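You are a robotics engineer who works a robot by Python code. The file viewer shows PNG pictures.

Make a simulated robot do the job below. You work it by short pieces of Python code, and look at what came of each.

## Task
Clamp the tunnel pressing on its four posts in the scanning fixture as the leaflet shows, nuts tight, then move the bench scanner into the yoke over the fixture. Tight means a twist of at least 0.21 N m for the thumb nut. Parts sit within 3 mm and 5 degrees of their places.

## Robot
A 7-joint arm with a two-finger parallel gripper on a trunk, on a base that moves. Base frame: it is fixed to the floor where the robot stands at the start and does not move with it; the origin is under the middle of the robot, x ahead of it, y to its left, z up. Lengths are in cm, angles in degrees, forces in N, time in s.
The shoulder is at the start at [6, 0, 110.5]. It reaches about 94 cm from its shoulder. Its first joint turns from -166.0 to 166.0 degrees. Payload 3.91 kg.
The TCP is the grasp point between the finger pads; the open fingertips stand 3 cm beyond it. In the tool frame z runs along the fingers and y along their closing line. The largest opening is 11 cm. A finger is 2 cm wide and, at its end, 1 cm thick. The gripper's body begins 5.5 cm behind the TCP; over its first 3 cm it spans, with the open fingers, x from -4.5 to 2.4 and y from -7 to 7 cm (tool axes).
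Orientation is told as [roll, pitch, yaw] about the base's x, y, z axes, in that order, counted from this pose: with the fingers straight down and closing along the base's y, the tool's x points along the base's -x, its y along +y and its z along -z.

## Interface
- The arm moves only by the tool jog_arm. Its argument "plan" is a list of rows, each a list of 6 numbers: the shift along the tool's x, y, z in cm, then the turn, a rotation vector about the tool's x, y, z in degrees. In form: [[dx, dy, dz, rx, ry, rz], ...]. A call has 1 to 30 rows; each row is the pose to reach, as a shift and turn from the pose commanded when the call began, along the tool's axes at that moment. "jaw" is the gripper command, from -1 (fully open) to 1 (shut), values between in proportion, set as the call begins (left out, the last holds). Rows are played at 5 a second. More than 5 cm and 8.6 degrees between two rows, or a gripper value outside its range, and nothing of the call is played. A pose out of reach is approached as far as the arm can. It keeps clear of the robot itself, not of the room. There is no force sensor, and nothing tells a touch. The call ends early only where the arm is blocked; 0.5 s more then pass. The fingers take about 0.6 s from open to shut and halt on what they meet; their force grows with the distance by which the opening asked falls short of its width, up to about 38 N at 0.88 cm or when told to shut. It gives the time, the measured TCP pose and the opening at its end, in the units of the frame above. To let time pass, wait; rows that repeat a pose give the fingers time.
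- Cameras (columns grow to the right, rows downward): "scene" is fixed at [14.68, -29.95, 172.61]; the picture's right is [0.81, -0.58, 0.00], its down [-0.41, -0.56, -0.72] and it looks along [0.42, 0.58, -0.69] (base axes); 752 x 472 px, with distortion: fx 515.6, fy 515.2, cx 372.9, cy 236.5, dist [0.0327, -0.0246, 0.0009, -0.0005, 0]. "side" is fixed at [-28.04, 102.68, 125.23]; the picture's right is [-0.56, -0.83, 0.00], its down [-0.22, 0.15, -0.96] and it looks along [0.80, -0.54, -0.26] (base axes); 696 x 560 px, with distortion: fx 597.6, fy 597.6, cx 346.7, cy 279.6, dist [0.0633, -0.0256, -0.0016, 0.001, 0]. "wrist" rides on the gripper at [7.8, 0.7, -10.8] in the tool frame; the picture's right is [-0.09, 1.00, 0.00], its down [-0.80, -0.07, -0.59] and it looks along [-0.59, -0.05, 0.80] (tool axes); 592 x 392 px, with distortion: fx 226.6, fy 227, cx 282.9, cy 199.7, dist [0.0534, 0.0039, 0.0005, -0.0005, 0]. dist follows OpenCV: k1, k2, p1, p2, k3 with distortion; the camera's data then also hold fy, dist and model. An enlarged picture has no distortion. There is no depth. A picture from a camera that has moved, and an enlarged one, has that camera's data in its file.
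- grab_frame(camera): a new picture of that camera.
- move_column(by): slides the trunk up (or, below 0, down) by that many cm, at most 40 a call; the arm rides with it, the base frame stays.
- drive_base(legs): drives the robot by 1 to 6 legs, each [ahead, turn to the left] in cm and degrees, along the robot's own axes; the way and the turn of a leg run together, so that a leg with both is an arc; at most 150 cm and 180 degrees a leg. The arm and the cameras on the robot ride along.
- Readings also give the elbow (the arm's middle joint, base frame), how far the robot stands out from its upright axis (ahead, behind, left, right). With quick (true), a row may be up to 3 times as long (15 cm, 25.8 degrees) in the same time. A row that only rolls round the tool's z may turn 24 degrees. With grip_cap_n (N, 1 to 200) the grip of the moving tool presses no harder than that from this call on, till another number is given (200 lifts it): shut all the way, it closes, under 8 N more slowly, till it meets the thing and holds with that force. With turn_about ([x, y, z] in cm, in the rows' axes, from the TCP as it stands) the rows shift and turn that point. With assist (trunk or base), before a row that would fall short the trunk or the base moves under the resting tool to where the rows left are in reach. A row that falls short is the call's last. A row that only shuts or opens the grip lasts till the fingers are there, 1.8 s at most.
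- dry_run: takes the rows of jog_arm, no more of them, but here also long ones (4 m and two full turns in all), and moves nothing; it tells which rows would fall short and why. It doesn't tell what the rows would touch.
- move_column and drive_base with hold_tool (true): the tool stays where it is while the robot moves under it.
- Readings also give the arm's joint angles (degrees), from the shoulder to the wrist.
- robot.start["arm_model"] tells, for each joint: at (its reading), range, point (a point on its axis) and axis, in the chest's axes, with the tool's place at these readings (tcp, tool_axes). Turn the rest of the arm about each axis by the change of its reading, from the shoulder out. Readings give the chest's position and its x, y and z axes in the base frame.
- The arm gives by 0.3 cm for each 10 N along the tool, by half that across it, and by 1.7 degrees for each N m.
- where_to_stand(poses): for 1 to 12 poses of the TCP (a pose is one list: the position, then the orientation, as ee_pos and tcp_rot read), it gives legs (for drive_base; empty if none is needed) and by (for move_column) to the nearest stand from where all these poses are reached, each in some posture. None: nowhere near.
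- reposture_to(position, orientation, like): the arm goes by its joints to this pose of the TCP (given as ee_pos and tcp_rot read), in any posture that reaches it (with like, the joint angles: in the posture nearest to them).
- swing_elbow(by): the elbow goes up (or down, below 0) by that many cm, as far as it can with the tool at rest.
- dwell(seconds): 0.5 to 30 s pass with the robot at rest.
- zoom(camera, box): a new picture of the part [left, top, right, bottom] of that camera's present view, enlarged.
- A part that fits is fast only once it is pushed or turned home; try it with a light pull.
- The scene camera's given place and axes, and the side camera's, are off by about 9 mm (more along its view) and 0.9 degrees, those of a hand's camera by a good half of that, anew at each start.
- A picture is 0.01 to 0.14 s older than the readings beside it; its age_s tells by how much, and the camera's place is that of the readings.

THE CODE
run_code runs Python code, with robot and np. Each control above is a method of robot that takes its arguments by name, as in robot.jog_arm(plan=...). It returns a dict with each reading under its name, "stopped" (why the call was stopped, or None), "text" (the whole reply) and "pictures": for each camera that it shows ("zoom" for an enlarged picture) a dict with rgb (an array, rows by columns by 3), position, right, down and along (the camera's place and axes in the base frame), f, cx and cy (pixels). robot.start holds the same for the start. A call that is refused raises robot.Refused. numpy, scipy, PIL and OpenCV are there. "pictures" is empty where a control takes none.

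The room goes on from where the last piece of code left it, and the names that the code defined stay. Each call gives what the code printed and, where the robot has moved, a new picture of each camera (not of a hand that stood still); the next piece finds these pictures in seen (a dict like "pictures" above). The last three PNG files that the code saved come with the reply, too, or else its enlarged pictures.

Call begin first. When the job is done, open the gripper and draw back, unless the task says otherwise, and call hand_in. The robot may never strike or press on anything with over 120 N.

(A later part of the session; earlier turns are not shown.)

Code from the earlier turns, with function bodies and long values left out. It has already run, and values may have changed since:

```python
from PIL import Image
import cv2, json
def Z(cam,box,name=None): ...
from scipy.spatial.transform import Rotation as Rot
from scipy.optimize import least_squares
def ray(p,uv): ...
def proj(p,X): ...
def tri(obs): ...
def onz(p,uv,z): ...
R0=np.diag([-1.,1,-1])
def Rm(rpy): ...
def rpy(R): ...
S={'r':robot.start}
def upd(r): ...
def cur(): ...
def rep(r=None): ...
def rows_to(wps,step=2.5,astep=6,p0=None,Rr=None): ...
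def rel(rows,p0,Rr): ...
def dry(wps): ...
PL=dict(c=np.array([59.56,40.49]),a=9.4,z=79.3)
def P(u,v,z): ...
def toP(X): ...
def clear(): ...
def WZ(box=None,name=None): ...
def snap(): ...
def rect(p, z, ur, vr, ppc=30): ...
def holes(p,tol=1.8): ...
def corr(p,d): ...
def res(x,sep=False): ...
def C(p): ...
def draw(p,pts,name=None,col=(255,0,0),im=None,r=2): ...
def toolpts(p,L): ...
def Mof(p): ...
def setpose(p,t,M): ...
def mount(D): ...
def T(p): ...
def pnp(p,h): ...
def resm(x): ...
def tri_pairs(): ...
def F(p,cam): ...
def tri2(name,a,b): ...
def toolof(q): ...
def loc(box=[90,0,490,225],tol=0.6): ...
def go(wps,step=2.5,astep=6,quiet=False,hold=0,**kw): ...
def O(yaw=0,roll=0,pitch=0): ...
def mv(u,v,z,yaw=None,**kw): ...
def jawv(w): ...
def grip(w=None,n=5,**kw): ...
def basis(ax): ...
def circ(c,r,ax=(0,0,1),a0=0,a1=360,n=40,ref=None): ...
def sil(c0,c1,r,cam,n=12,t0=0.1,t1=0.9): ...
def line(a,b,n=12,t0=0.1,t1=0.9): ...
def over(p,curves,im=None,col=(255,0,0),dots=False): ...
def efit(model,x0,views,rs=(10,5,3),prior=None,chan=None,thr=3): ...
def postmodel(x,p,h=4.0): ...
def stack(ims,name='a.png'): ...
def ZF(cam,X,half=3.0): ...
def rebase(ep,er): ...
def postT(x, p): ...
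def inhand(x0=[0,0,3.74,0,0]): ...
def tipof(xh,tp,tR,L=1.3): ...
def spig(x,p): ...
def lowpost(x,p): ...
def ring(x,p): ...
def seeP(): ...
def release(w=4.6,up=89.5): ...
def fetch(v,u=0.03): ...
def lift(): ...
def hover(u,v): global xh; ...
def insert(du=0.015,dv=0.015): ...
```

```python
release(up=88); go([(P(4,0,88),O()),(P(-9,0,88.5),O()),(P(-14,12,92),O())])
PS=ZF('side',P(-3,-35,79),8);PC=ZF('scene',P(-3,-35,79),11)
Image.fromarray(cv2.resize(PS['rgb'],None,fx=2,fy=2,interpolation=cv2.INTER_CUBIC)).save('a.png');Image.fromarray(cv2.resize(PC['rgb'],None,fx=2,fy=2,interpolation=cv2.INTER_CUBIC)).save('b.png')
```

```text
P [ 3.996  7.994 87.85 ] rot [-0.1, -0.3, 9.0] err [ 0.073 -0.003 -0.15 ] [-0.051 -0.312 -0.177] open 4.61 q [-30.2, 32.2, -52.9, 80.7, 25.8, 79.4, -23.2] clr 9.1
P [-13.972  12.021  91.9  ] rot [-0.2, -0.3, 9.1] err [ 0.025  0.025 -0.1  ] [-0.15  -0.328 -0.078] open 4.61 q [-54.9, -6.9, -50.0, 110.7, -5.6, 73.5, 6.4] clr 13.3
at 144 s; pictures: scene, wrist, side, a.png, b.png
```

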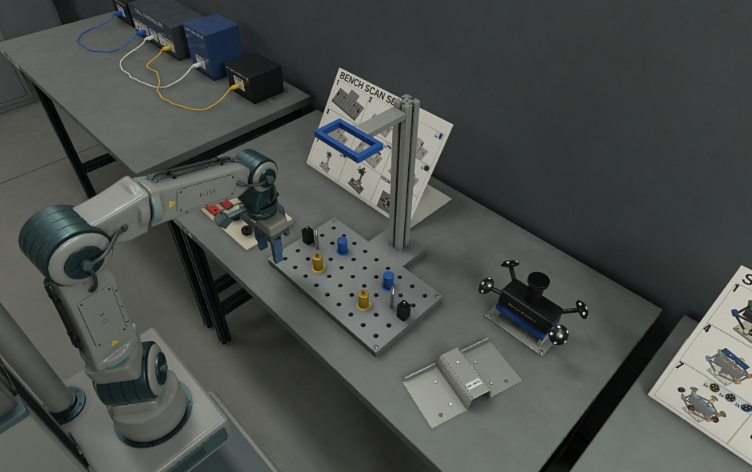

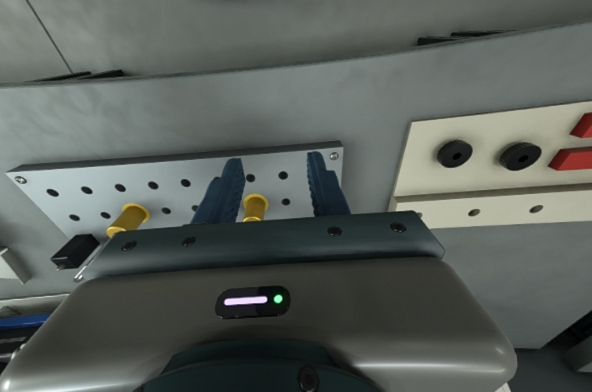

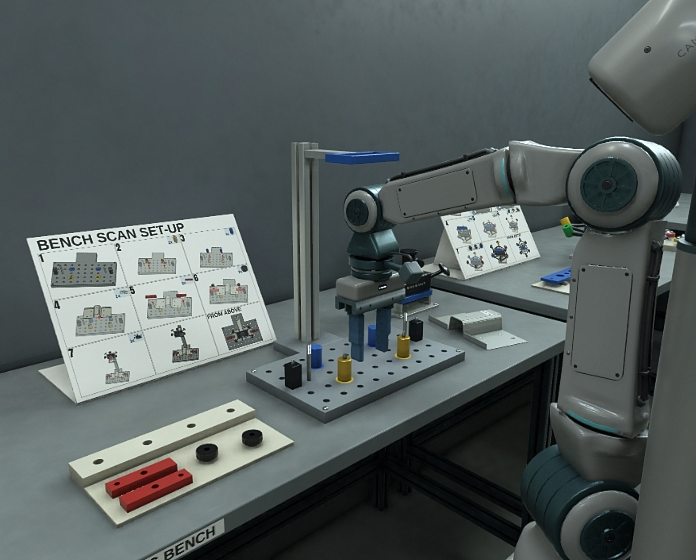

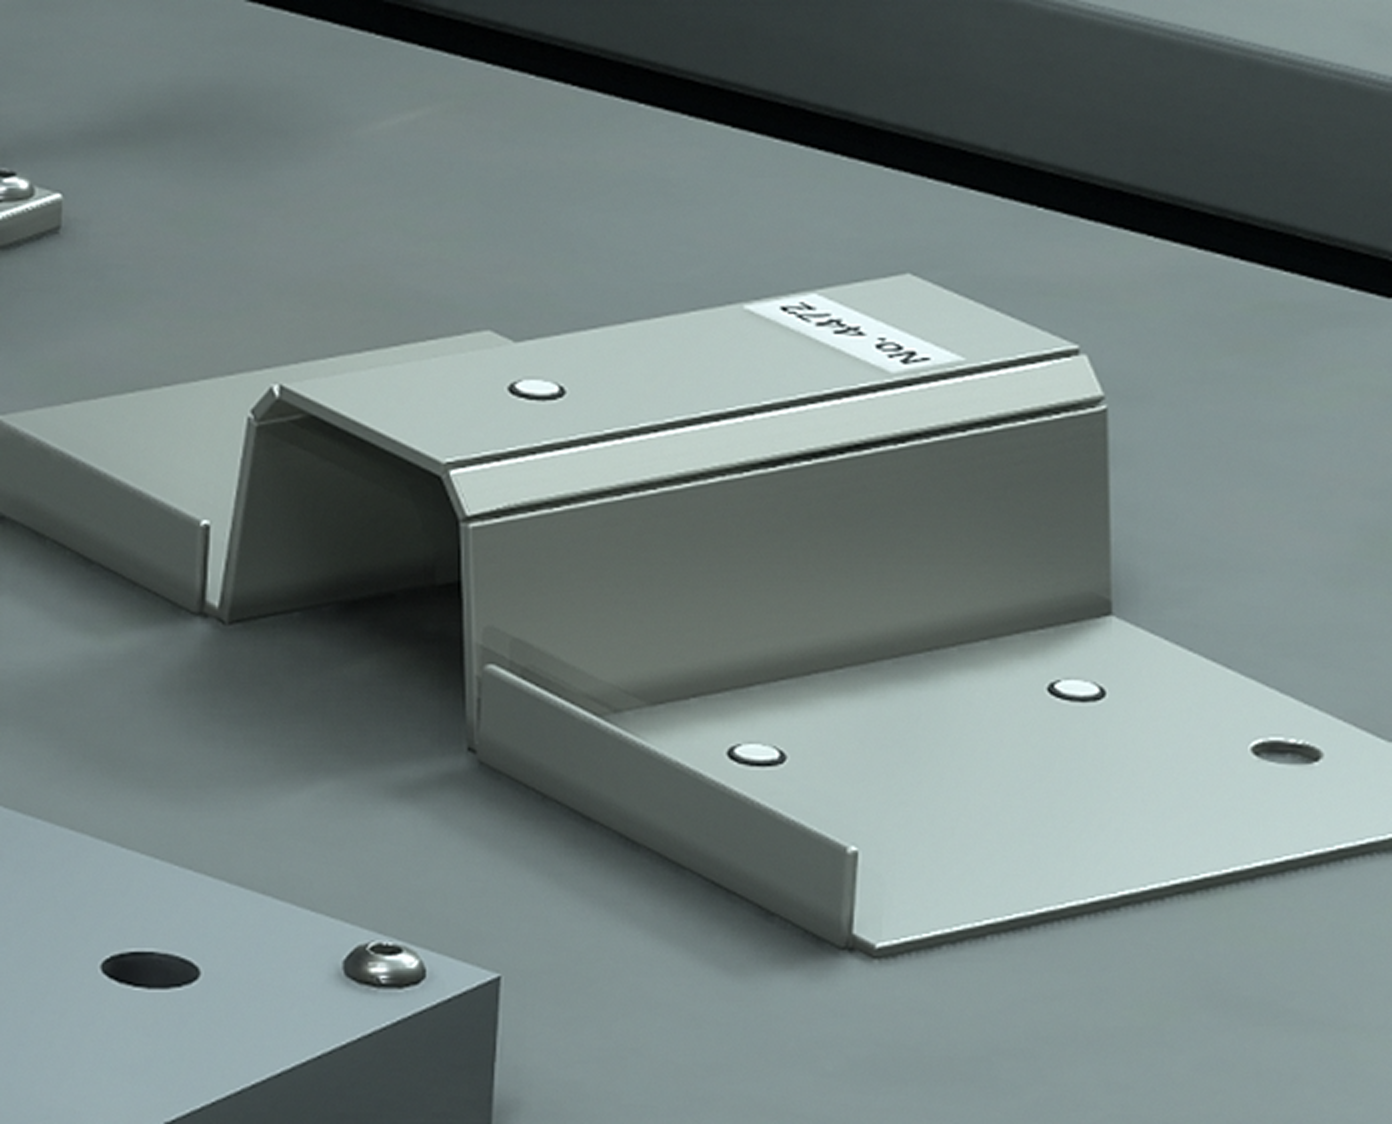

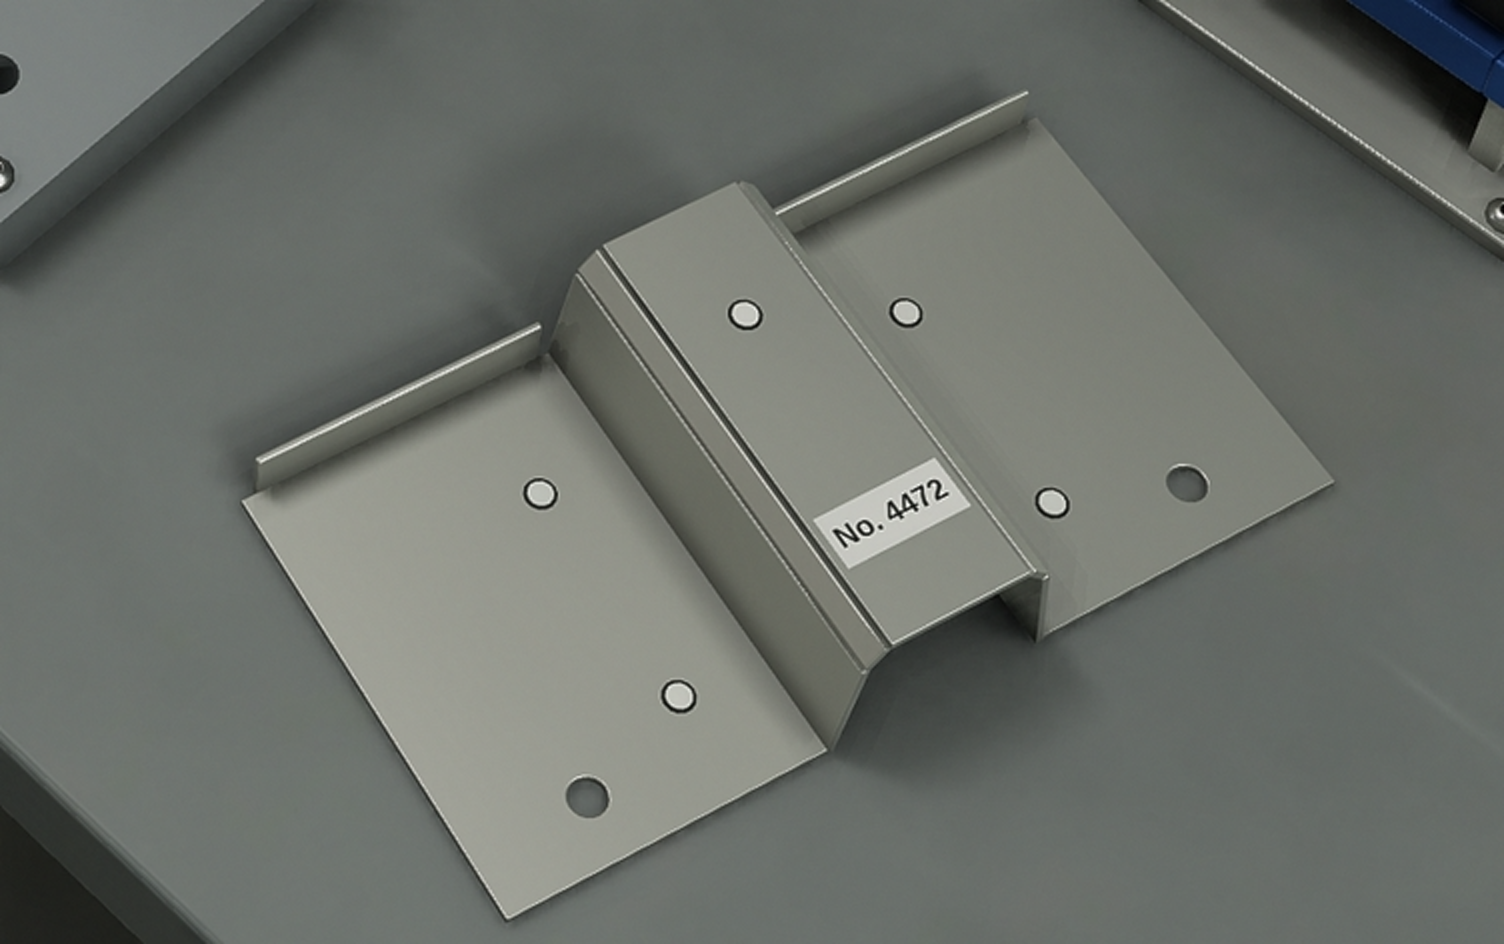

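```python
h2=lambda a:((a[0]+0.5)/2-0.5,(a[1]+0.5)/2-0.5)
pp={'holeL':((587,797),(1286,751)),'dotLf':((679,696),(1076,690)),'dotLb':((540,493),(756,754)),'dotT':((745,314),(537,389)),'topLb':((604,246),(447,462)),'topRb':((739,182),(278,385)),'topLf':((892,644),(1077,347)),'topRf':((1034,570),(908,274)),
'wallLtb':((579,274),(468,522)),'wallLtf':((864,671),(1106,405)),'wallLbf':((829,748),(1112,615)),'cornLb':((243,501),(876,947)),'lipL':((258,460),(853,849))}
W={}
for k,(a,b) in pp.items():
    X,e=tri([(PC,h2(a)),(PS,h2(b))]);W[k]=toP(X);print(k,W[k],round(e,3))
zf=W['holeL'][2]
for k,a in {'holeR':(1187,483),'dotRf':(1052,503),'dotRb':(906,312),'cornLf':(507,918),'cornRf':(1334,482),'cornRb':(1037,119),'wallRbf':(1040,636)}.items(): W[k]=toP(onz(PC,h2(a),zf));print(k,W[k])
dv=W['holeL']-W['holeR'];print(np.linalg.norm(dv));ang=np.degrees(np.arctan2(dv[1],dv[0]))-90;print('yaw',ang)
mid=(W['holeL']+W['holeR'])/2;ca,sa=np.cos(np.radians(ang)),np.sin(np.radians(ang))
cen=mid+4*np.array([ca,sa,0]);print('centre',cen)
PM={k:np.array([(w-cen)[:2]@[ca,sa],(w-cen)[:2]@[-sa,ca],w[2]-zf]) for k,w in W.items()}
for k,w in PM.items(): print(k,w)
```

```text
holeL [-10.997 -36.988  78.093] 0.009
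dotLf [ -7.818 -36.89   78.115] 0.019
dotLb [ -6.254 -31.609  78.129] 0.022
dotT [ -1.467 -33.04   81.734] 0.028
topLb [ -2.356 -29.721  81.704] 0.038
topRb [  1.178 -30.75   81.66 ] 0.03
topLf [ -5.446 -40.187  81.676] 0.012
topRf [ -1.965 -41.264  81.685] 0.054
wallLtb [ -2.897 -29.547  81.018] 0.008
wallLtf [ -6.046 -40.016  81.035] 0.038
wallLbf [ -6.459 -39.906  78.091] 0.042
cornLb [-11.12  -27.087  78.06 ] 0.019
lipL [-10.695 -27.067  79.273] 0.018
holeR [  4.373 -41.552  78.093]
dotRf [  1.794 -39.735  78.093]
dotRb [  3.386 -34.449  78.093]
cornLf [-14.235 -37.551  78.093]
cornRf [  6.759 -43.842  78.093]
cornRb [  9.878 -33.383  78.093]
wallRbf [ -1.037 -41.486  78.093]
16.032905570620017
yaw 73.46251842240196
centre [ -2.173 -35.436  78.093]
holeL [-4.     8.016  0.   ]
dotLf [-3.001  4.997  0.023]
dotLb [2.507 5.002 0.036]
dotT [2.498 0.005 3.641]
topLb [5.427 1.801 3.612]
topRb [ 5.445 -1.879  3.567]
topLf [-5.486  1.784  3.584]
topRf [-5.528 -1.859  3.592]
wallLtb [5.44  2.37  2.925]
wallLtf [-5.493  2.408  2.943]
wallLbf [-5.505  2.836 -0.001]
cornLb [ 5.457 10.953 -0.032]
lipL [ 5.597 10.552  1.18 ]
holeR [-4.    -8.016  0.   ]
dotRf [-2.993 -5.027 -0.   ]
dotRb [ 2.529 -5.049  0.   ]
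cornLf [-5.461 10.961  0.   ]
cornRf [ -5.516 -10.956   0.   ]
cornRb [  5.398 -10.969   0.   ]
wallRbf [-5.476 -2.812  0.   ]
at 144 s; pictures: none, as the robot has not moved
```

```python
def column(by):
    p,R=S['cmd'];m0=cur()[0];r=upd(robot.move_column(by=by));print(r['stopped'],r['ee_pos'],r['tcp_rot'],r['chest position'])
    S['cmd']=(p+np.array([0,0,by]),R)
go([(P(-15,-8,90),O())],step=3)
column(8)
go([(P(-15,-20,95),O(30))],step=3,jaw=jawv(8))
g=cen+0.3*np.array([ca,sa,0])
print(dry([(P(g[0],g[1],87),O(ang)),(P(g[0],g[1],81.5),O(ang))]))
go([(P(-8,-32,90),O(ang)),(P(g[0],g[1],87),O(ang))],step=2.5,hold=1)
pw=C(WZ([90,0,490,225]))
def PW(k): return P(*W[k])
def pressmodel(x,p,tool=False):
    # x: centre u,v,z(top of flange), yaw, roll, pitch
    R=Rot.from_euler('xyz',[x[4],x[5],x[3]+PL['a']],degrees=True).as_matrix();c=P(*x[:3])
    f=lambda a:c+np.array(a,float)@R.T
    return [f(circ([-4,s*8,0],RH,n=24)) for s in(1,-1)]+[f(circ([-3,s*5,0.02],0.42,n=20)) for s in(1,-1)]+[f(line([-5.5,s*3,0],[-5.5,s*11,0])) for s in (1,-1)]+[f(line([-5.5,s*11,0],[2,s*11,0])) for s in (1,-1)]
RH=0.47
stack([cv2.resize(over(pw,pressmodel([*cen,ang,0,0],pw),dots=True),None,fx=2,fy=2)])
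```

```text
P [-14.912  -8.036  89.82 ] rot [0.1, -0.2, 9.0] err [ 0.092 -0.021 -0.18 ] [ 0.13  -0.182 -0.177] open 4.61 q [-38.5, 9.6, -75.5, 106.2, 10.2, 71.5, -40.3] clr 13.7
None [45.69, 28.47, 97.66] [0.0, -0.2, 9.0] [2.23, 41.83, 88.48]
P [-14.939 -20.116  94.65 ] rot [0.0, -0.4, 39.3] err [ 0.078 -0.105 -0.35 ] [ 0.253 -0.31   0.123] open 8.0 q [-1.9, 23.1, -58.2, 96.5, 20.9, 72.1, -91.3] clr 17.4
every row is in reach
P [ -2.103 -35.277  86.69 ] rot [0.1, -0.2, 82.6] err [ 0.006 -0.13  -0.31 ] [ 0.211  0.073 -0.039] open 8.0 q [29.7, 55.3, -38.3, 48.5, 30.9, 84.0, -131.2] clr 18.8
at 152 s; pictures: scene, wrist, side, a.png
```

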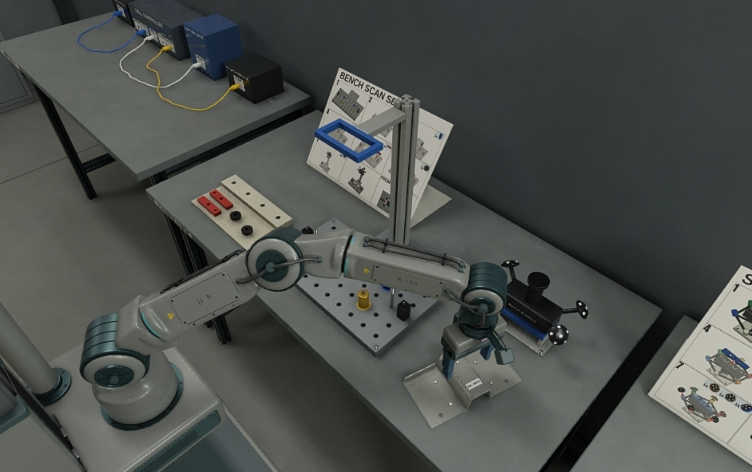

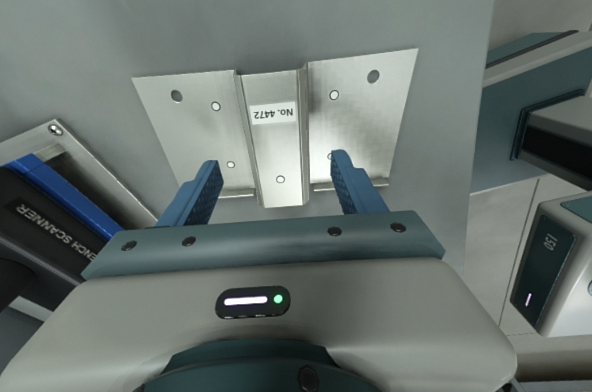

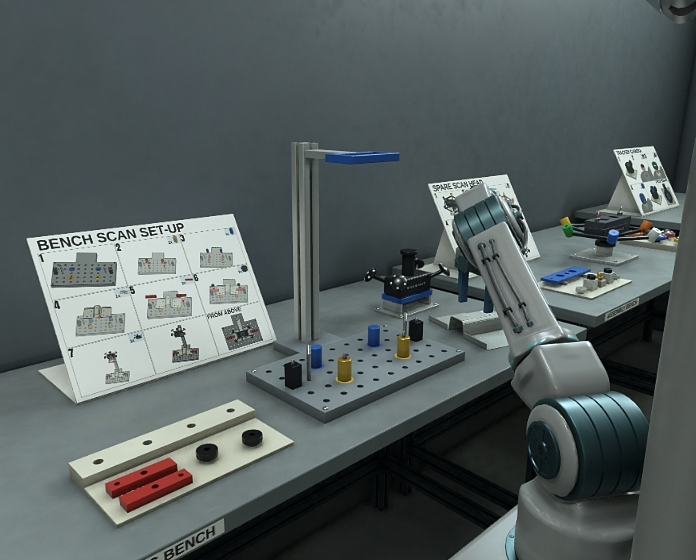

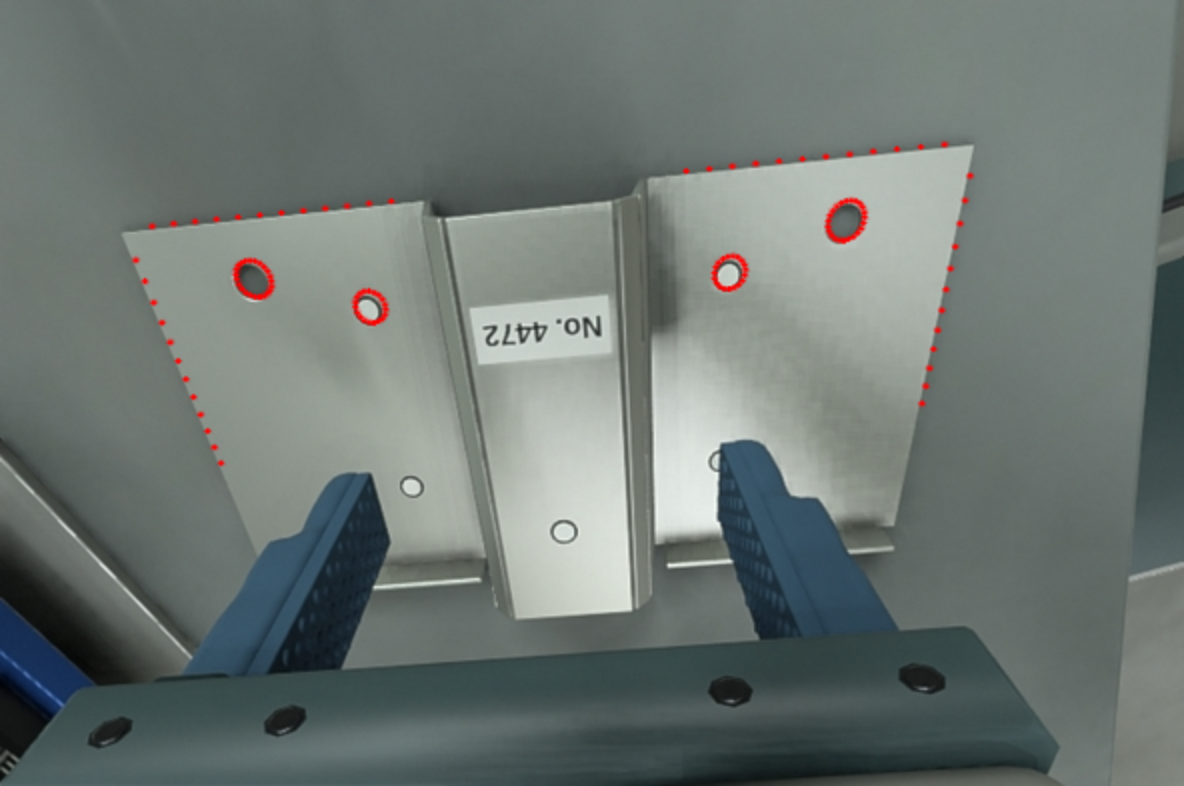

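```python
rebase(np.array([0,0,-0.25]),np.zeros(3))
mv(g[0],g[1]+0.05,83,step=1.2,quiet=True);mv(g[0],g[1]+0.05,81.55,step=0.6)
pw=C(WZ([90,0,490,225]))
x,e,n=efit(pressmodel,[*cen,ang,0,0],[pw],rs=(6,4,2),prior=[1,1,1,3,1,1]);print(x,e,n,'tool',toP(toolof(pw)[0]),rpy(toolof(pw)[1])-[0,0,PL['a']])
stack([over(pw,pressmodel(x,pw),dots=True),ZF('scene',P(-3,-35,80),7)['rgb']])
```

```text
P [ -2.134 -35.282  81.48 ] rot [0.0, -0.2, 82.7] err [-0.017 -0.189 -0.07 ] [ 0.198 -0.026  0.06 ] open 8.0 q [28.9, 56.9, -36.7, 54.2, 31.1, 77.1, -132.5] clr 19.4
[ -2.086 -35.447  78.021  73.367  -0.071   0.298] 0.2855629415729202 137 tool [ -1.789 -35.258  81.431] [ 0.022 -0.138 73.336]
at 154 s; pictures: scene, wrist, side, a.png
```

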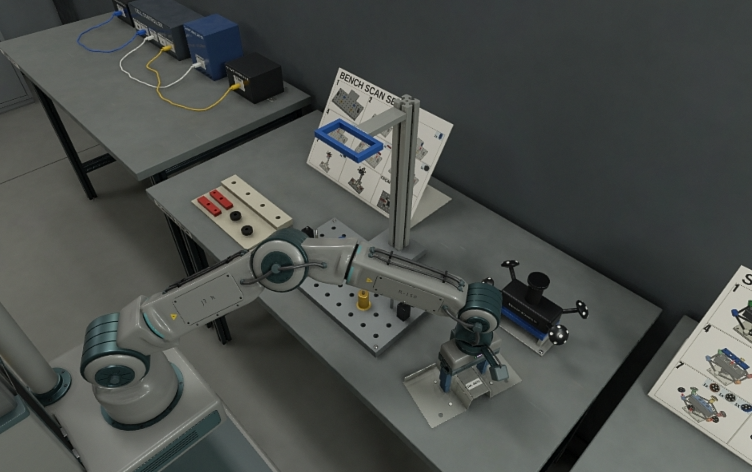

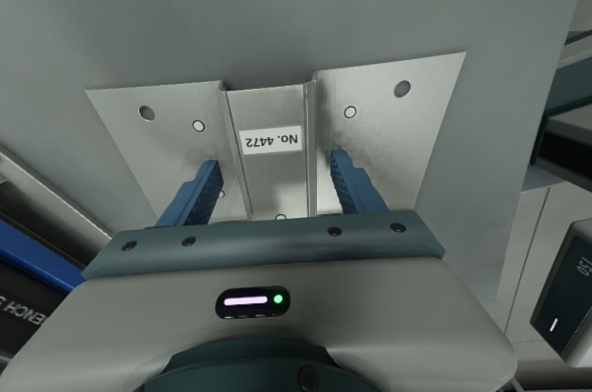

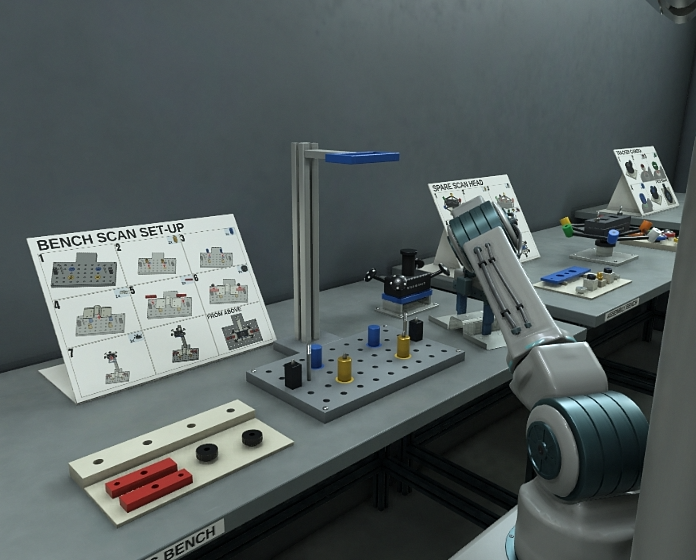

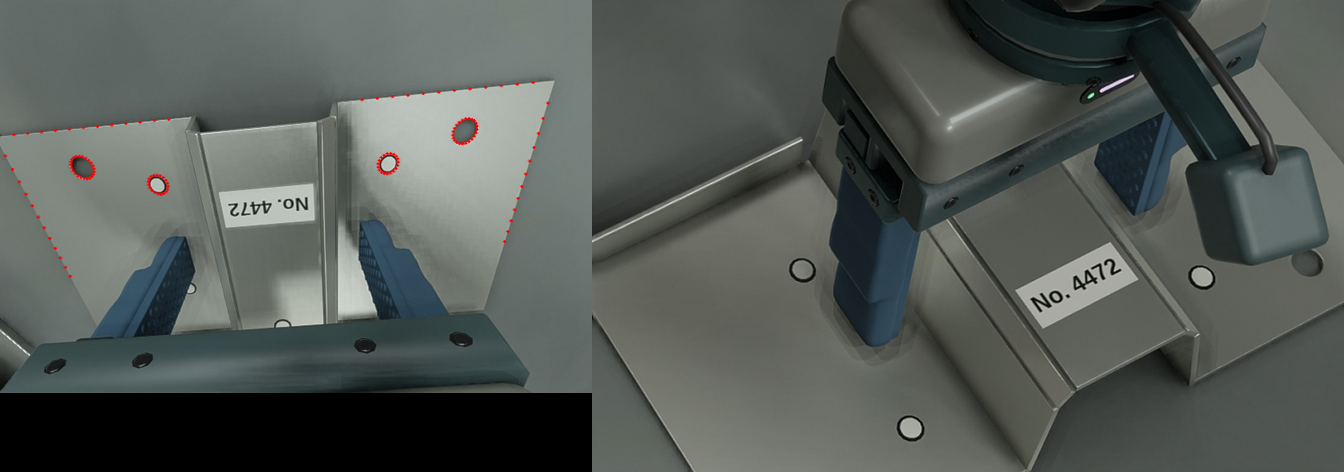

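```python
c=toP(S['cmd'][0]);mv(c[0]-0.2,c[1]+0.06,c[2])
grip(n=7,grip_cap_n=35)
def pressT(x,p):
    # pose in the tool frame; tool x = -u', y = v', z = down
    R=R0@Rot.from_euler('xyz',[x[4],x[5],x[3]],degrees=True).as_matrix();c=np.array(x[:3])
    f=lambda a:c+np.array(a,float)@R.T
    return [f(circ([-4,s*8,0],RH,n=24)) for s in(1,-1)]+[f(circ([-3,s*5,0.02],0.31,n=20)) for s in(1,-1)]+[f(line([-5.5,s*3,0],[-5.5,s*11,0])) for s in (1,-1)]+[f(line([-5.5,s*11,0],[3,s*11,0])) for s in (1,-1)]
def pin(x0):
    p=T(WZ([75,30,480,230]));x,e,n=efit(pressT,x0,[p],rs=(8,4,2),prior=[1,1,1,3,3,3]);print('press in hand',x,e,n);return x,p
xp,p=pin([0.27,0,3.41,0,0,0])
c=toP(S['cmd'][0]);mv(c[0],c[1],c[2]+1.6,step=0.4)
xp,p=pin(xp)
stack([over(p,pressT(xp,p),dots=True),ZF('scene',P(-3,-35,80),9)['rgb']])
```

```text
P [ -2.144 -35.027  81.4  ] rot [0.0, -0.2, 82.6] err [ 0.141  0.034 -0.15 ] [ 0.198 -0.026 -0.04 ] open 8.0 q [28.7, 56.5, -36.7, 55.1, 31.0, 76.7, -132.7] clr 19.2
P [ -2.197 -35.171  81.53 ] rot [0.1, -0.2, 82.6] err [ 0.111 -0.116 -0.02 ] [ 0.211  0.073 -0.039] open 5.6 q [28.8, 56.5, -36.7, 54.9, 30.9, 76.8, -132.7] clr 19.2
press in hand [ 0.293 -0.02   3.459  0.06  -0.058  0.398] 0.24931587439144504 142
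P [ -2.22  -35.187  83.04 ] rot [0.1, -0.2, 82.6] err [ 0.091 -0.136 -0.11 ] [ 0.211  0.073 -0.039] open 5.6 q [29.0, 55.7, -36.7, 53.7, 30.3, 78.7, -132.2] clr 18.9
press in hand [ 0.301 -0.017  3.451  0.056 -0.109  0.374] 0.2724891766291145 142
at 158 s; pictures: scene, wrist, side, a.png
```

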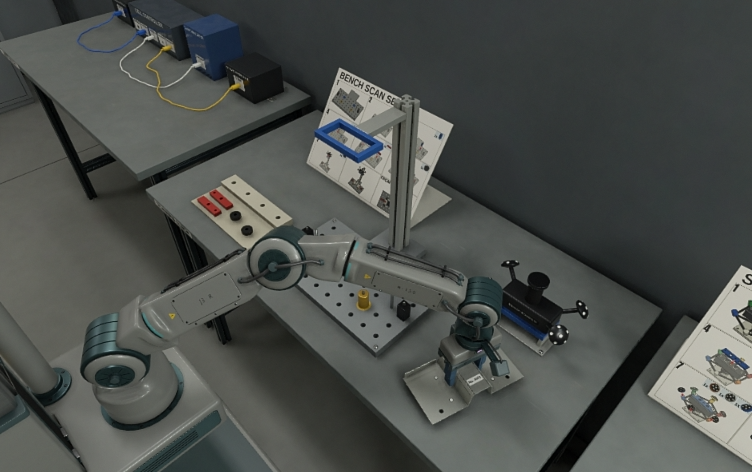

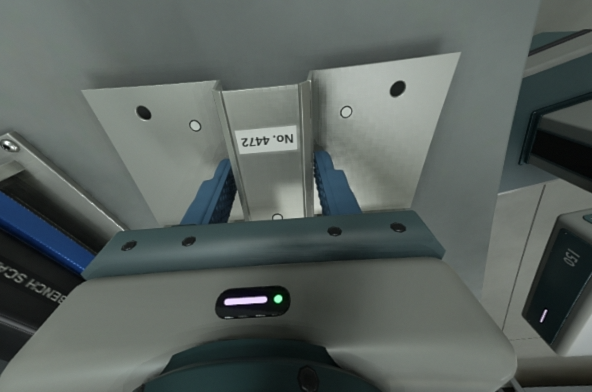

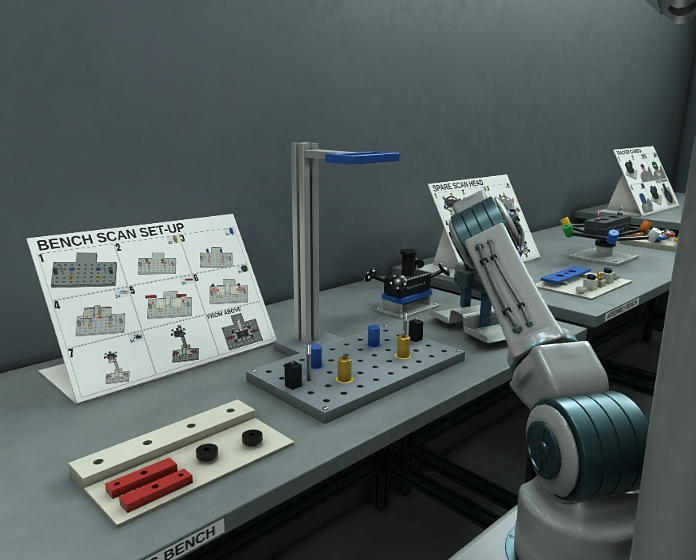

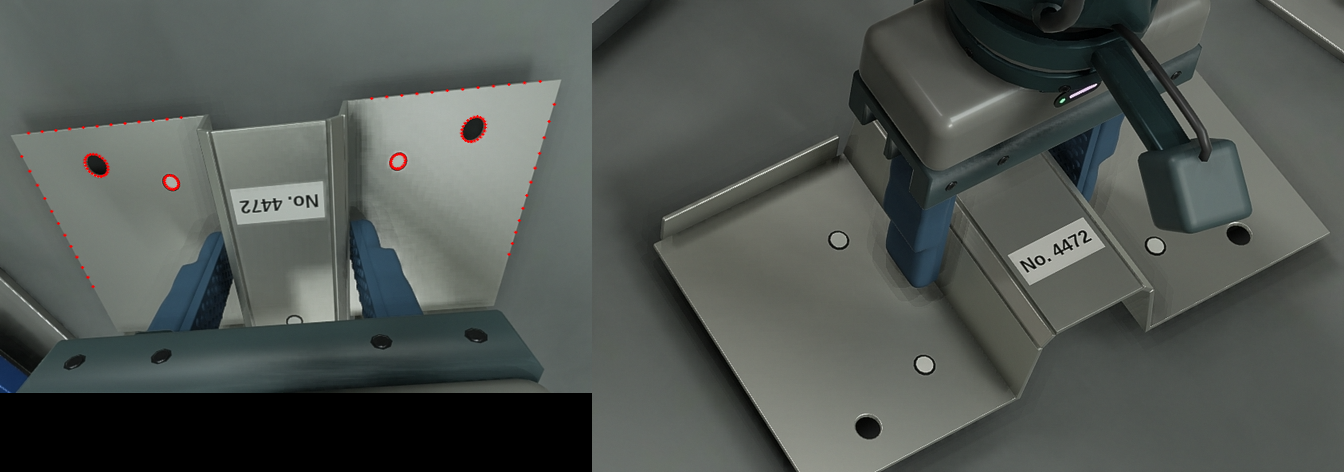

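```python
go([(P(-2.3,-35,87),O(ang)),(P(-9,-32,92),O(ang)),(P(-14,-22,95),O(20)),(P(-15,-10,97),O(0)),(P(-15,0,98),O(0))],step=2,astep=5)
xp,p=pin(xp)
column(-8)
mv(-13,0,90,0)
xp,p=pin(xp)
stack([over(p,pressT(xp,p),dots=True)])
```

```text
P [-14.759  -0.25   98.05 ] rot [0.5, 0.0, 9.4] err [ 0.278 -0.209  0.05 ] [0.493 0.081 0.223] open 5.6 q [-58.1, -7.0, -71.9, 111.1, -6.6, 71.3, -12.1] clr 11.5
press in hand [ 0.298 -0.042  3.438  0.1    0.107  0.551] 0.24113655854067545 137
None [44.45, 36.36, 90.17] [0.5, 0.0, 9.5] [2.27, 41.89, 80.47]
P [-12.987  -0.131  90.24 ] rot [0.0, 0.0, 9.4] err [ 0.034 -0.128  0.24 ] [0.    0.    0.223] open 5.6 q [-59.7, 4.1, -80.8, 108.2, 4.4, 71.2, -23.1] clr 11.6
press in hand [ 0.304 -0.05   3.448  0.132  0.198  0.721] 0.23646519029671292 138
at 167 s; pictures: scene, wrist, side, a.png
```

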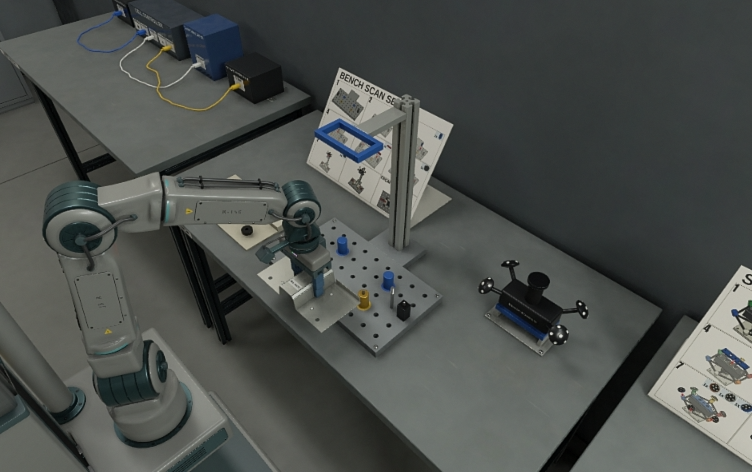

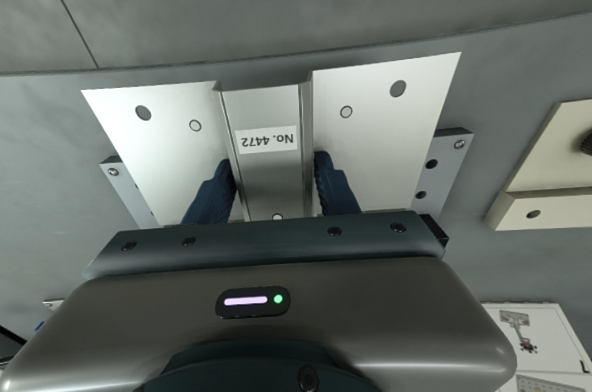

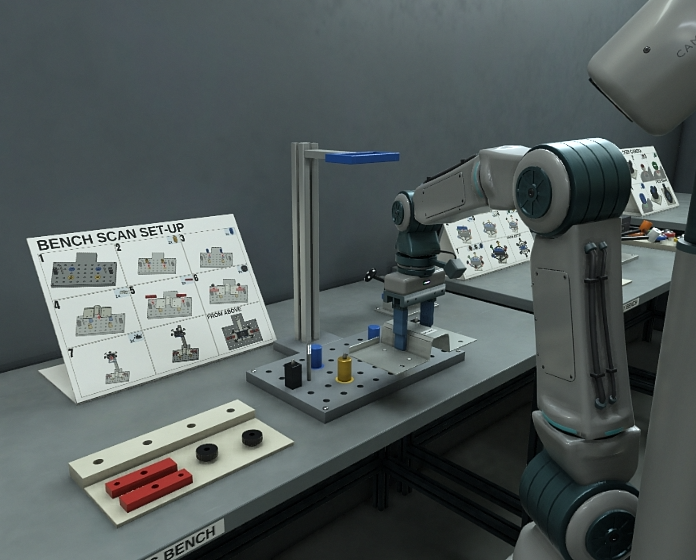

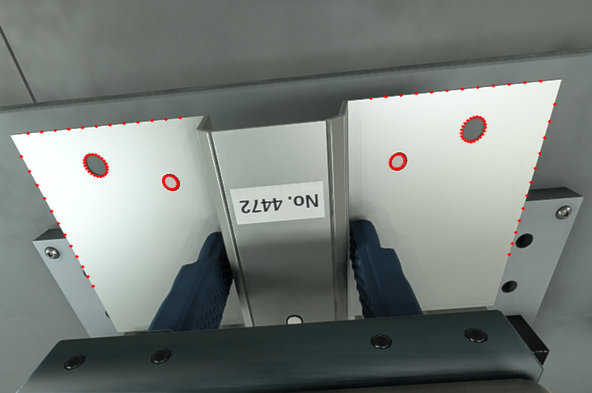

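```python
rebase(np.array([0,0,0.15]),np.array([0,0,0.15]))
mv(-6,0.05,89.8,0,step=1.5,quiet=True);mv(0.25,0.05,89.5,0,step=1.2,hold=1)
xp,p=pin(xp)
def loc2(box=[0,0,592,225],tol=0.5):
    p=WZ(box);h=holes(C(p),tol)
    X=np.array([P(4*k[0],4*k[1],PL['z']) for k in h]);uv=np.array([k[2] for k in h]);c=C(p)
    s=least_squares(lambda d:np.r_[(proj(corr(c,d),X)-uv).ravel()/0.15,d/[.1,.1,.1,.15,.15,.15]],np.zeros(6),loss='soft_l1')
    q=corr(c,s.x);return q,[(k[0],k[1]) for k in h]
def presspose():
    q,hh=loc2([60,0,520,200]);tp,tR=toolof(q)
    R=tR@R0@Rot.from_euler('xyz',[xp[4],xp[5],xp[3]],degrees=True).as_matrix();c=tp+tR@xp[:3]
    print(hh,'tool',toP(tp),'cmd',toP(S['cmd'][0]));e=Rot.from_matrix(Rot.from_euler('z',-PL['a'],degrees=True).as_matrix()@R).as_euler('xyz',degrees=True)
    print('pressing centre',toP(c),'rpy',e,'holes',toP(c+R@[-4,8,0]),toP(c+R@[-4,-8,0]));return toP(c),e,q
c,e,q=presspose()
v1=ZF('side',P(-4,8,85),2.5);v2=ZF('scene',P(-4,-8,85),2.5)
stack([q['rgb']]+[over(v,pressmodel([*c,e[2],e[0],e[1]],v),dots=True) for v in (v1,v2)])
```

```text
P [ 0.183 -0.061 89.5  ] rot [0.1, 0.1, 9.0] err [-0.049 -0.12   0.   ] [ 0.083  0.115 -0.177] open 5.6 q [-27.7, 30.8, -61.7, 84.3, 27.3, 81.1, -34.9] clr 6.9
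press in hand [ 0.307 -0.005  3.452  0.041 -0.21   0.711] 0.28490720238651895 142
[(-2, -3), (-2, -2), (-2, -1), (-2, 0), (-2, 1), (-2, 2), (-1, 4), (1, 4), (2, 4)] tool [ 0.234  0.003 89.54 ] cmd [ 0.25  0.05 89.5 ]
pressing centre [-0.067  0.007 86.088] rpy [-0.08   0.611 -0.157] holes [-4.045  8.018 86.119] [-4.089 -7.982 86.142]
at 171 s; pictures: scene, wrist, side, a.png
```

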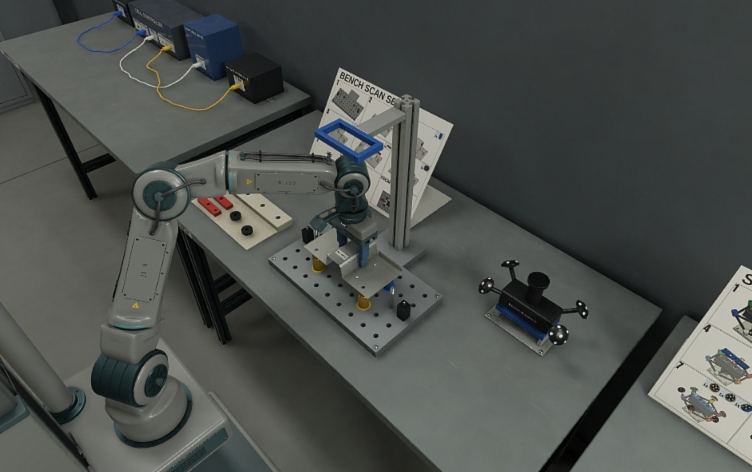

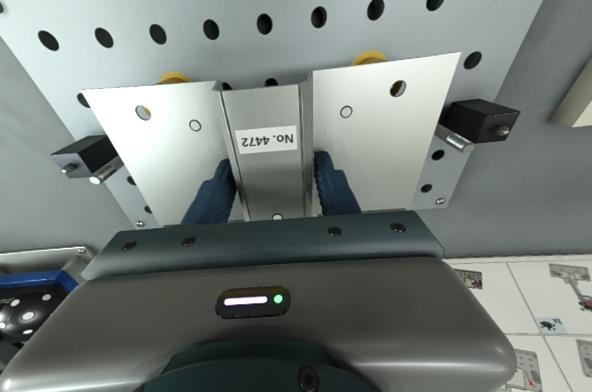

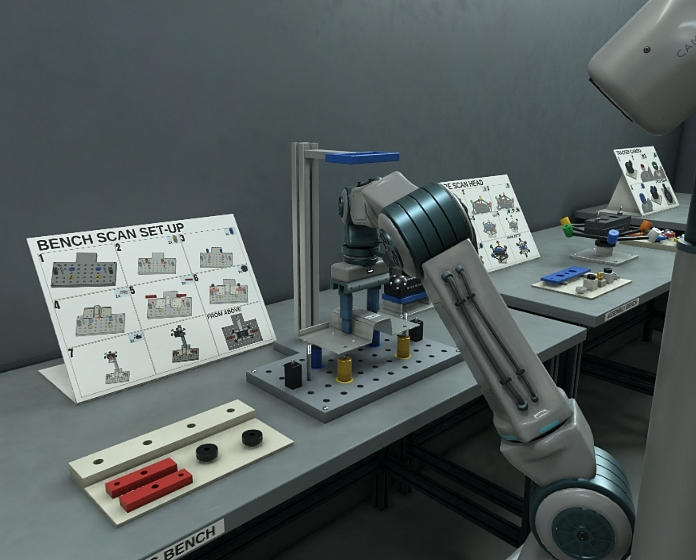

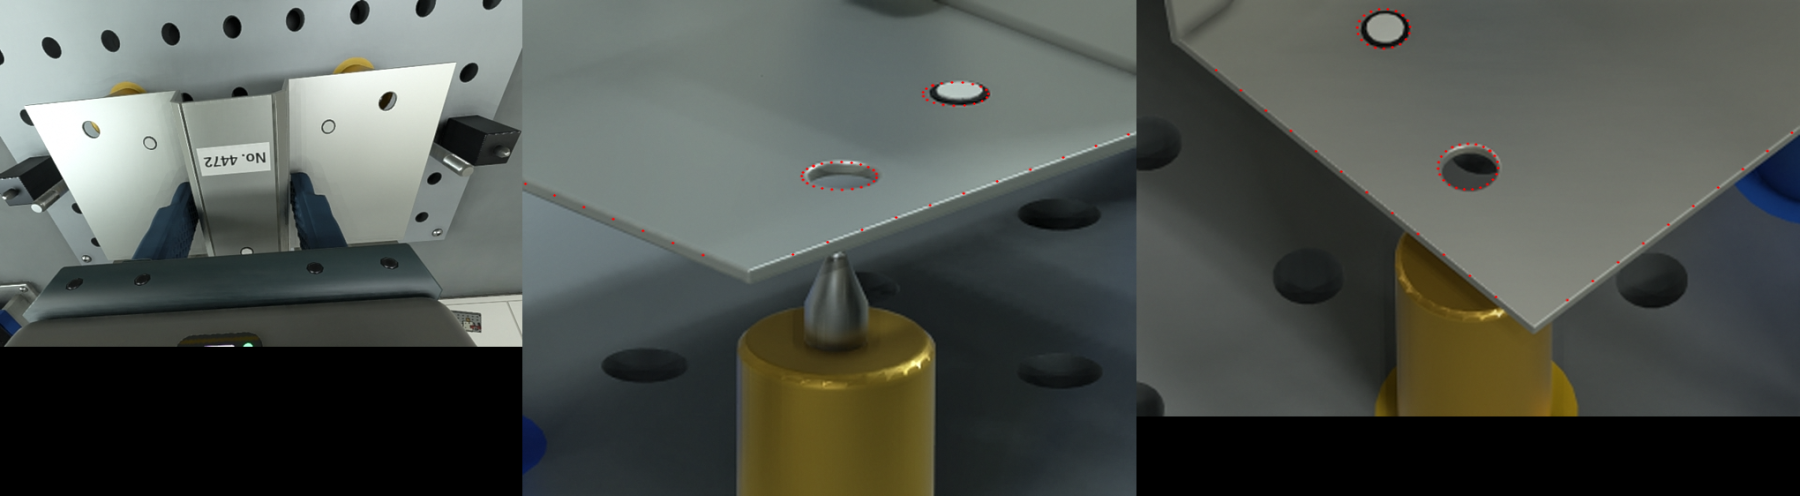

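```python
for z in (88.7,88.1,87.7,87.4):
    mv(0.31,0.04,z,0.15,step=0.3,quiet=True);xp,p=pin(xp);c,e,q=presspose()
v1=ZF('side',P(0,8,84),4);v2=ZF('scene',P(-2,-8,84),4)
stack([q['rgb']]+[v['rgb'] for v in (v1,v2)])
```

```text
press in hand [ 0.301 -0.057  3.442  0.119  0.199  0.543] 0.2979707290446456 142
[(-2, -3), (-2, -2), (-2, 1), (-2, -1), (-2, 0), (-2, 2), (-1, -4), (-1, 4), (1, -4), (1, 4), (2, -4), (2, 4)] tool [ 0.305 -0.067 88.759] cmd [ 0.31  0.04 88.7 ]
pressing centre [ 0.006 -0.115 85.316] rpy [ 0.328  0.49  -0.122] holes [-3.976  7.893 85.396] [-4.011 -8.107 85.305]
press in hand [ 0.305 -0.036  3.452  0.095  0.06   0.698] 0.2526624637067606 142
[(-2, 2), (-2, -2), (-2, -1), (-2, 0), (-2, 1), (-2, -3), (-1, 4), (-1, -4), (1, 4), (1, -4), (2, 4), (2, -4)] tool [ 0.272 -0.005 88.134] cmd [ 0.31  0.04 88.1 ]
pressing centre [-0.028 -0.032 84.682] rpy [ 0.194  0.621 -0.116] holes [-4.012  7.976 84.752] [-4.045 -8.024 84.698]
press in hand [ 0.31  -0.024  3.45   0.08  -0.013  0.77 ] 0.25918874361061395 142
[(-2, -3), (-2, -2), (-2, -1), (-2, 0), (-2, 1), (-1, -4), (-1, 4), (1, -4), (1, 4), (2, -4), (2, 4)] tool [ 0.342 -0.006 87.778] cmd [ 0.31  0.04 87.7 ]
pressing centre [ 0.036 -0.022 84.327] rpy [ 0.102  0.712 -0.112] holes [-3.948  7.986 84.391] [-3.98  -8.014 84.363]
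press in hand [ 0.31  -0.043  3.441  0.108  0.123  0.709] 0.27113716189267817 139
[(-2, -3), (-2, -2), (-2, -1), (-2, 0), (-2, 1), (-1, -4), (-1, 4), (1, -4), (1, 4), (2, -4), (2, 4)] tool [ 0.335 -0.033 87.535] cmd [ 0.31  0.04 87.4 ]
pressing centre [ 0.036 -0.069 84.093] rpy [ 0.21   0.532 -0.167] holes [-3.94   7.942 84.159] [-3.987 -8.058 84.1  ]
at 174 s; pictures: scene, wrist, side, a.png
```

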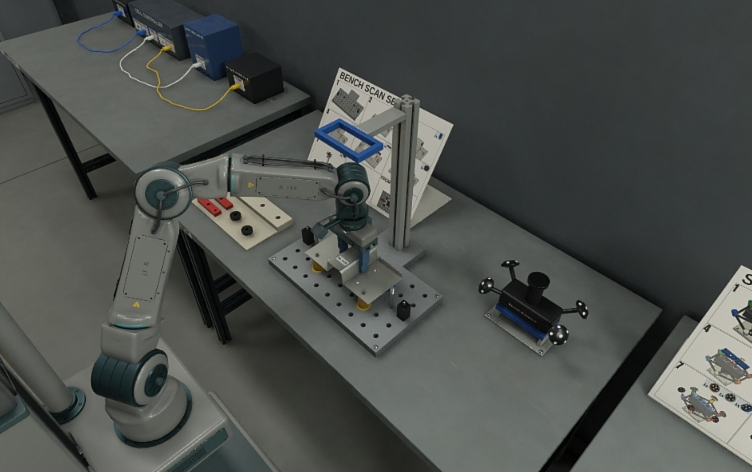

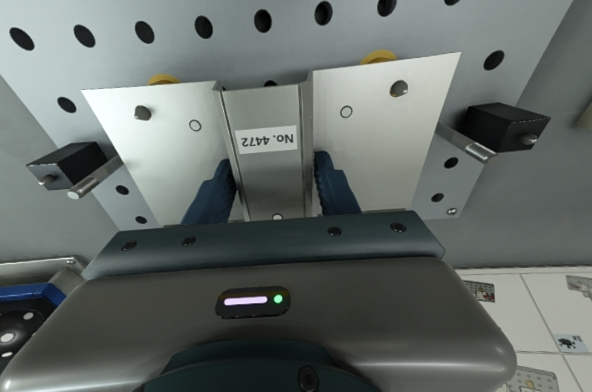

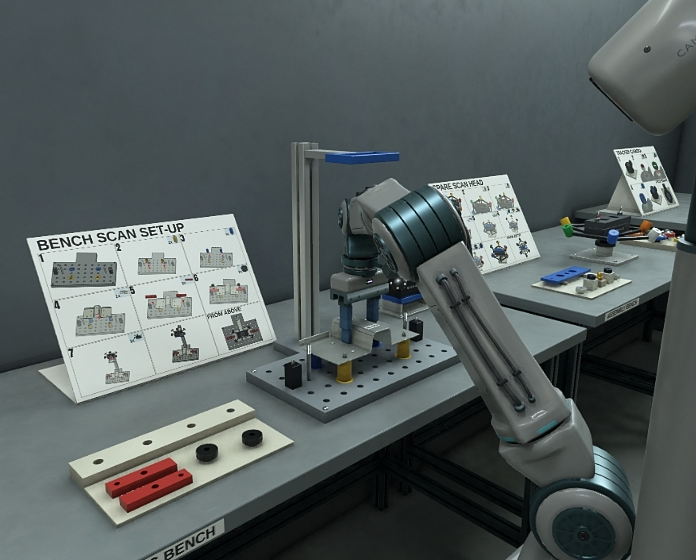

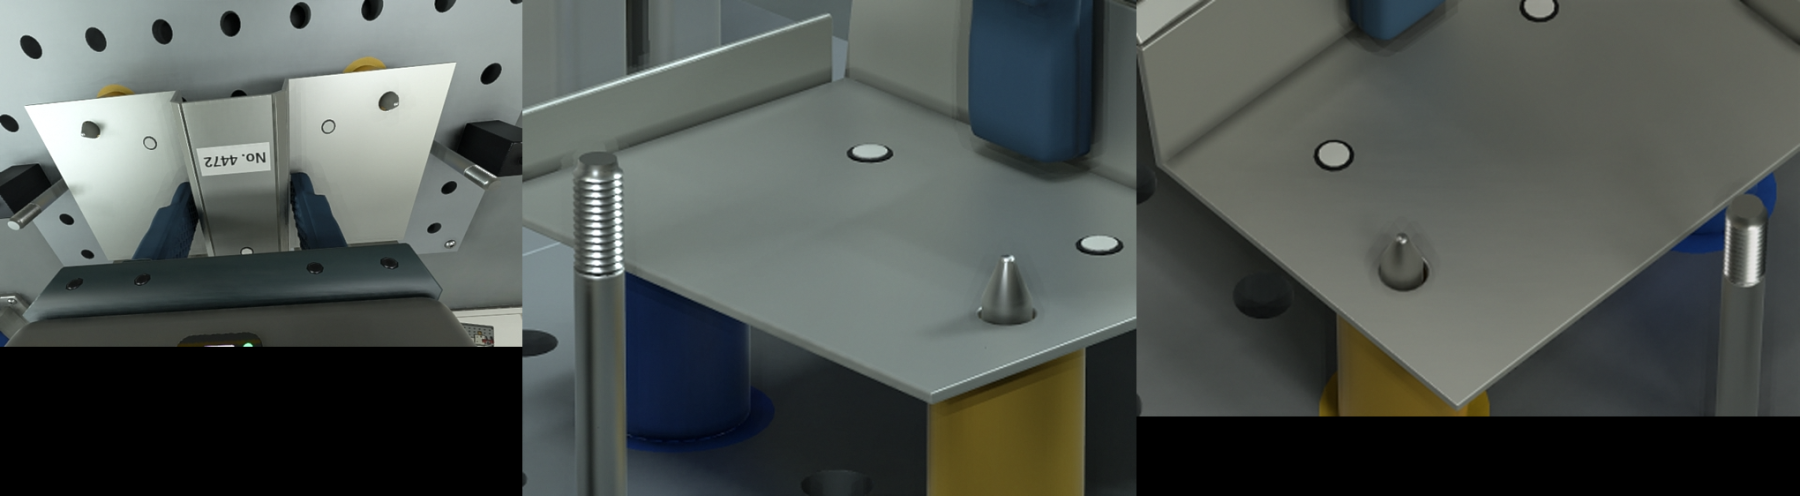

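```python
mv(0.31,0.04,87.48,quiet=True);grip(8,n=5,quiet=True)
go([(P(0.31,0.04,89.3),O()),(P(-10,0,89.5),O()),(P(-12,0,92),O())],step=1.5)
v1=ZF('side',P(0,0,84),9);v2=ZF('scene',P(0,0,84),11)
def pm2(x,p): return pressmodel(x,p)[:2]+pressmodel(x,p)[4:]
x,e,n=efit(pm2,[0,0,84.08,0,0,0],[v1,v2],rs=(5,3,2));print(x,e,n)
stack([over(v,pm2(x,v),dots=True) for v in (v1,v2)])
go([(P(-12,25,92),O()),(P(-4,47,89),O())],step=3)
TW=C(WZ([100,0,460,200],'b.png'))
```

```text
P [-12.034  -0.002  91.92 ] rot [0.2, -0.1, 9.0] err [-0.034 -0.007 -0.08 ] [ 0.213 -0.067 -0.177] open 7.99 q [-56.9, 6.4, -79.5, 104.4, 6.7, 74.4, -24.5] clr 10.0
[ 0.014 -0.044 84.033 -0.011 -0.018  0.71 ] 0.38886405356113185 146
P [-3.97  46.842 89.01 ] rot [0.1, 0.0, 9.0] err [ 0.055 -0.152  0.01 ] [ 0.099  0.016 -0.177] open 7.99 q [-66.0, 37.6, -50.6, 69.3, 28.2, 85.2, 19.4] clr 38.8
at 182 s; pictures: scene, wrist, side, a.png, b.png
```

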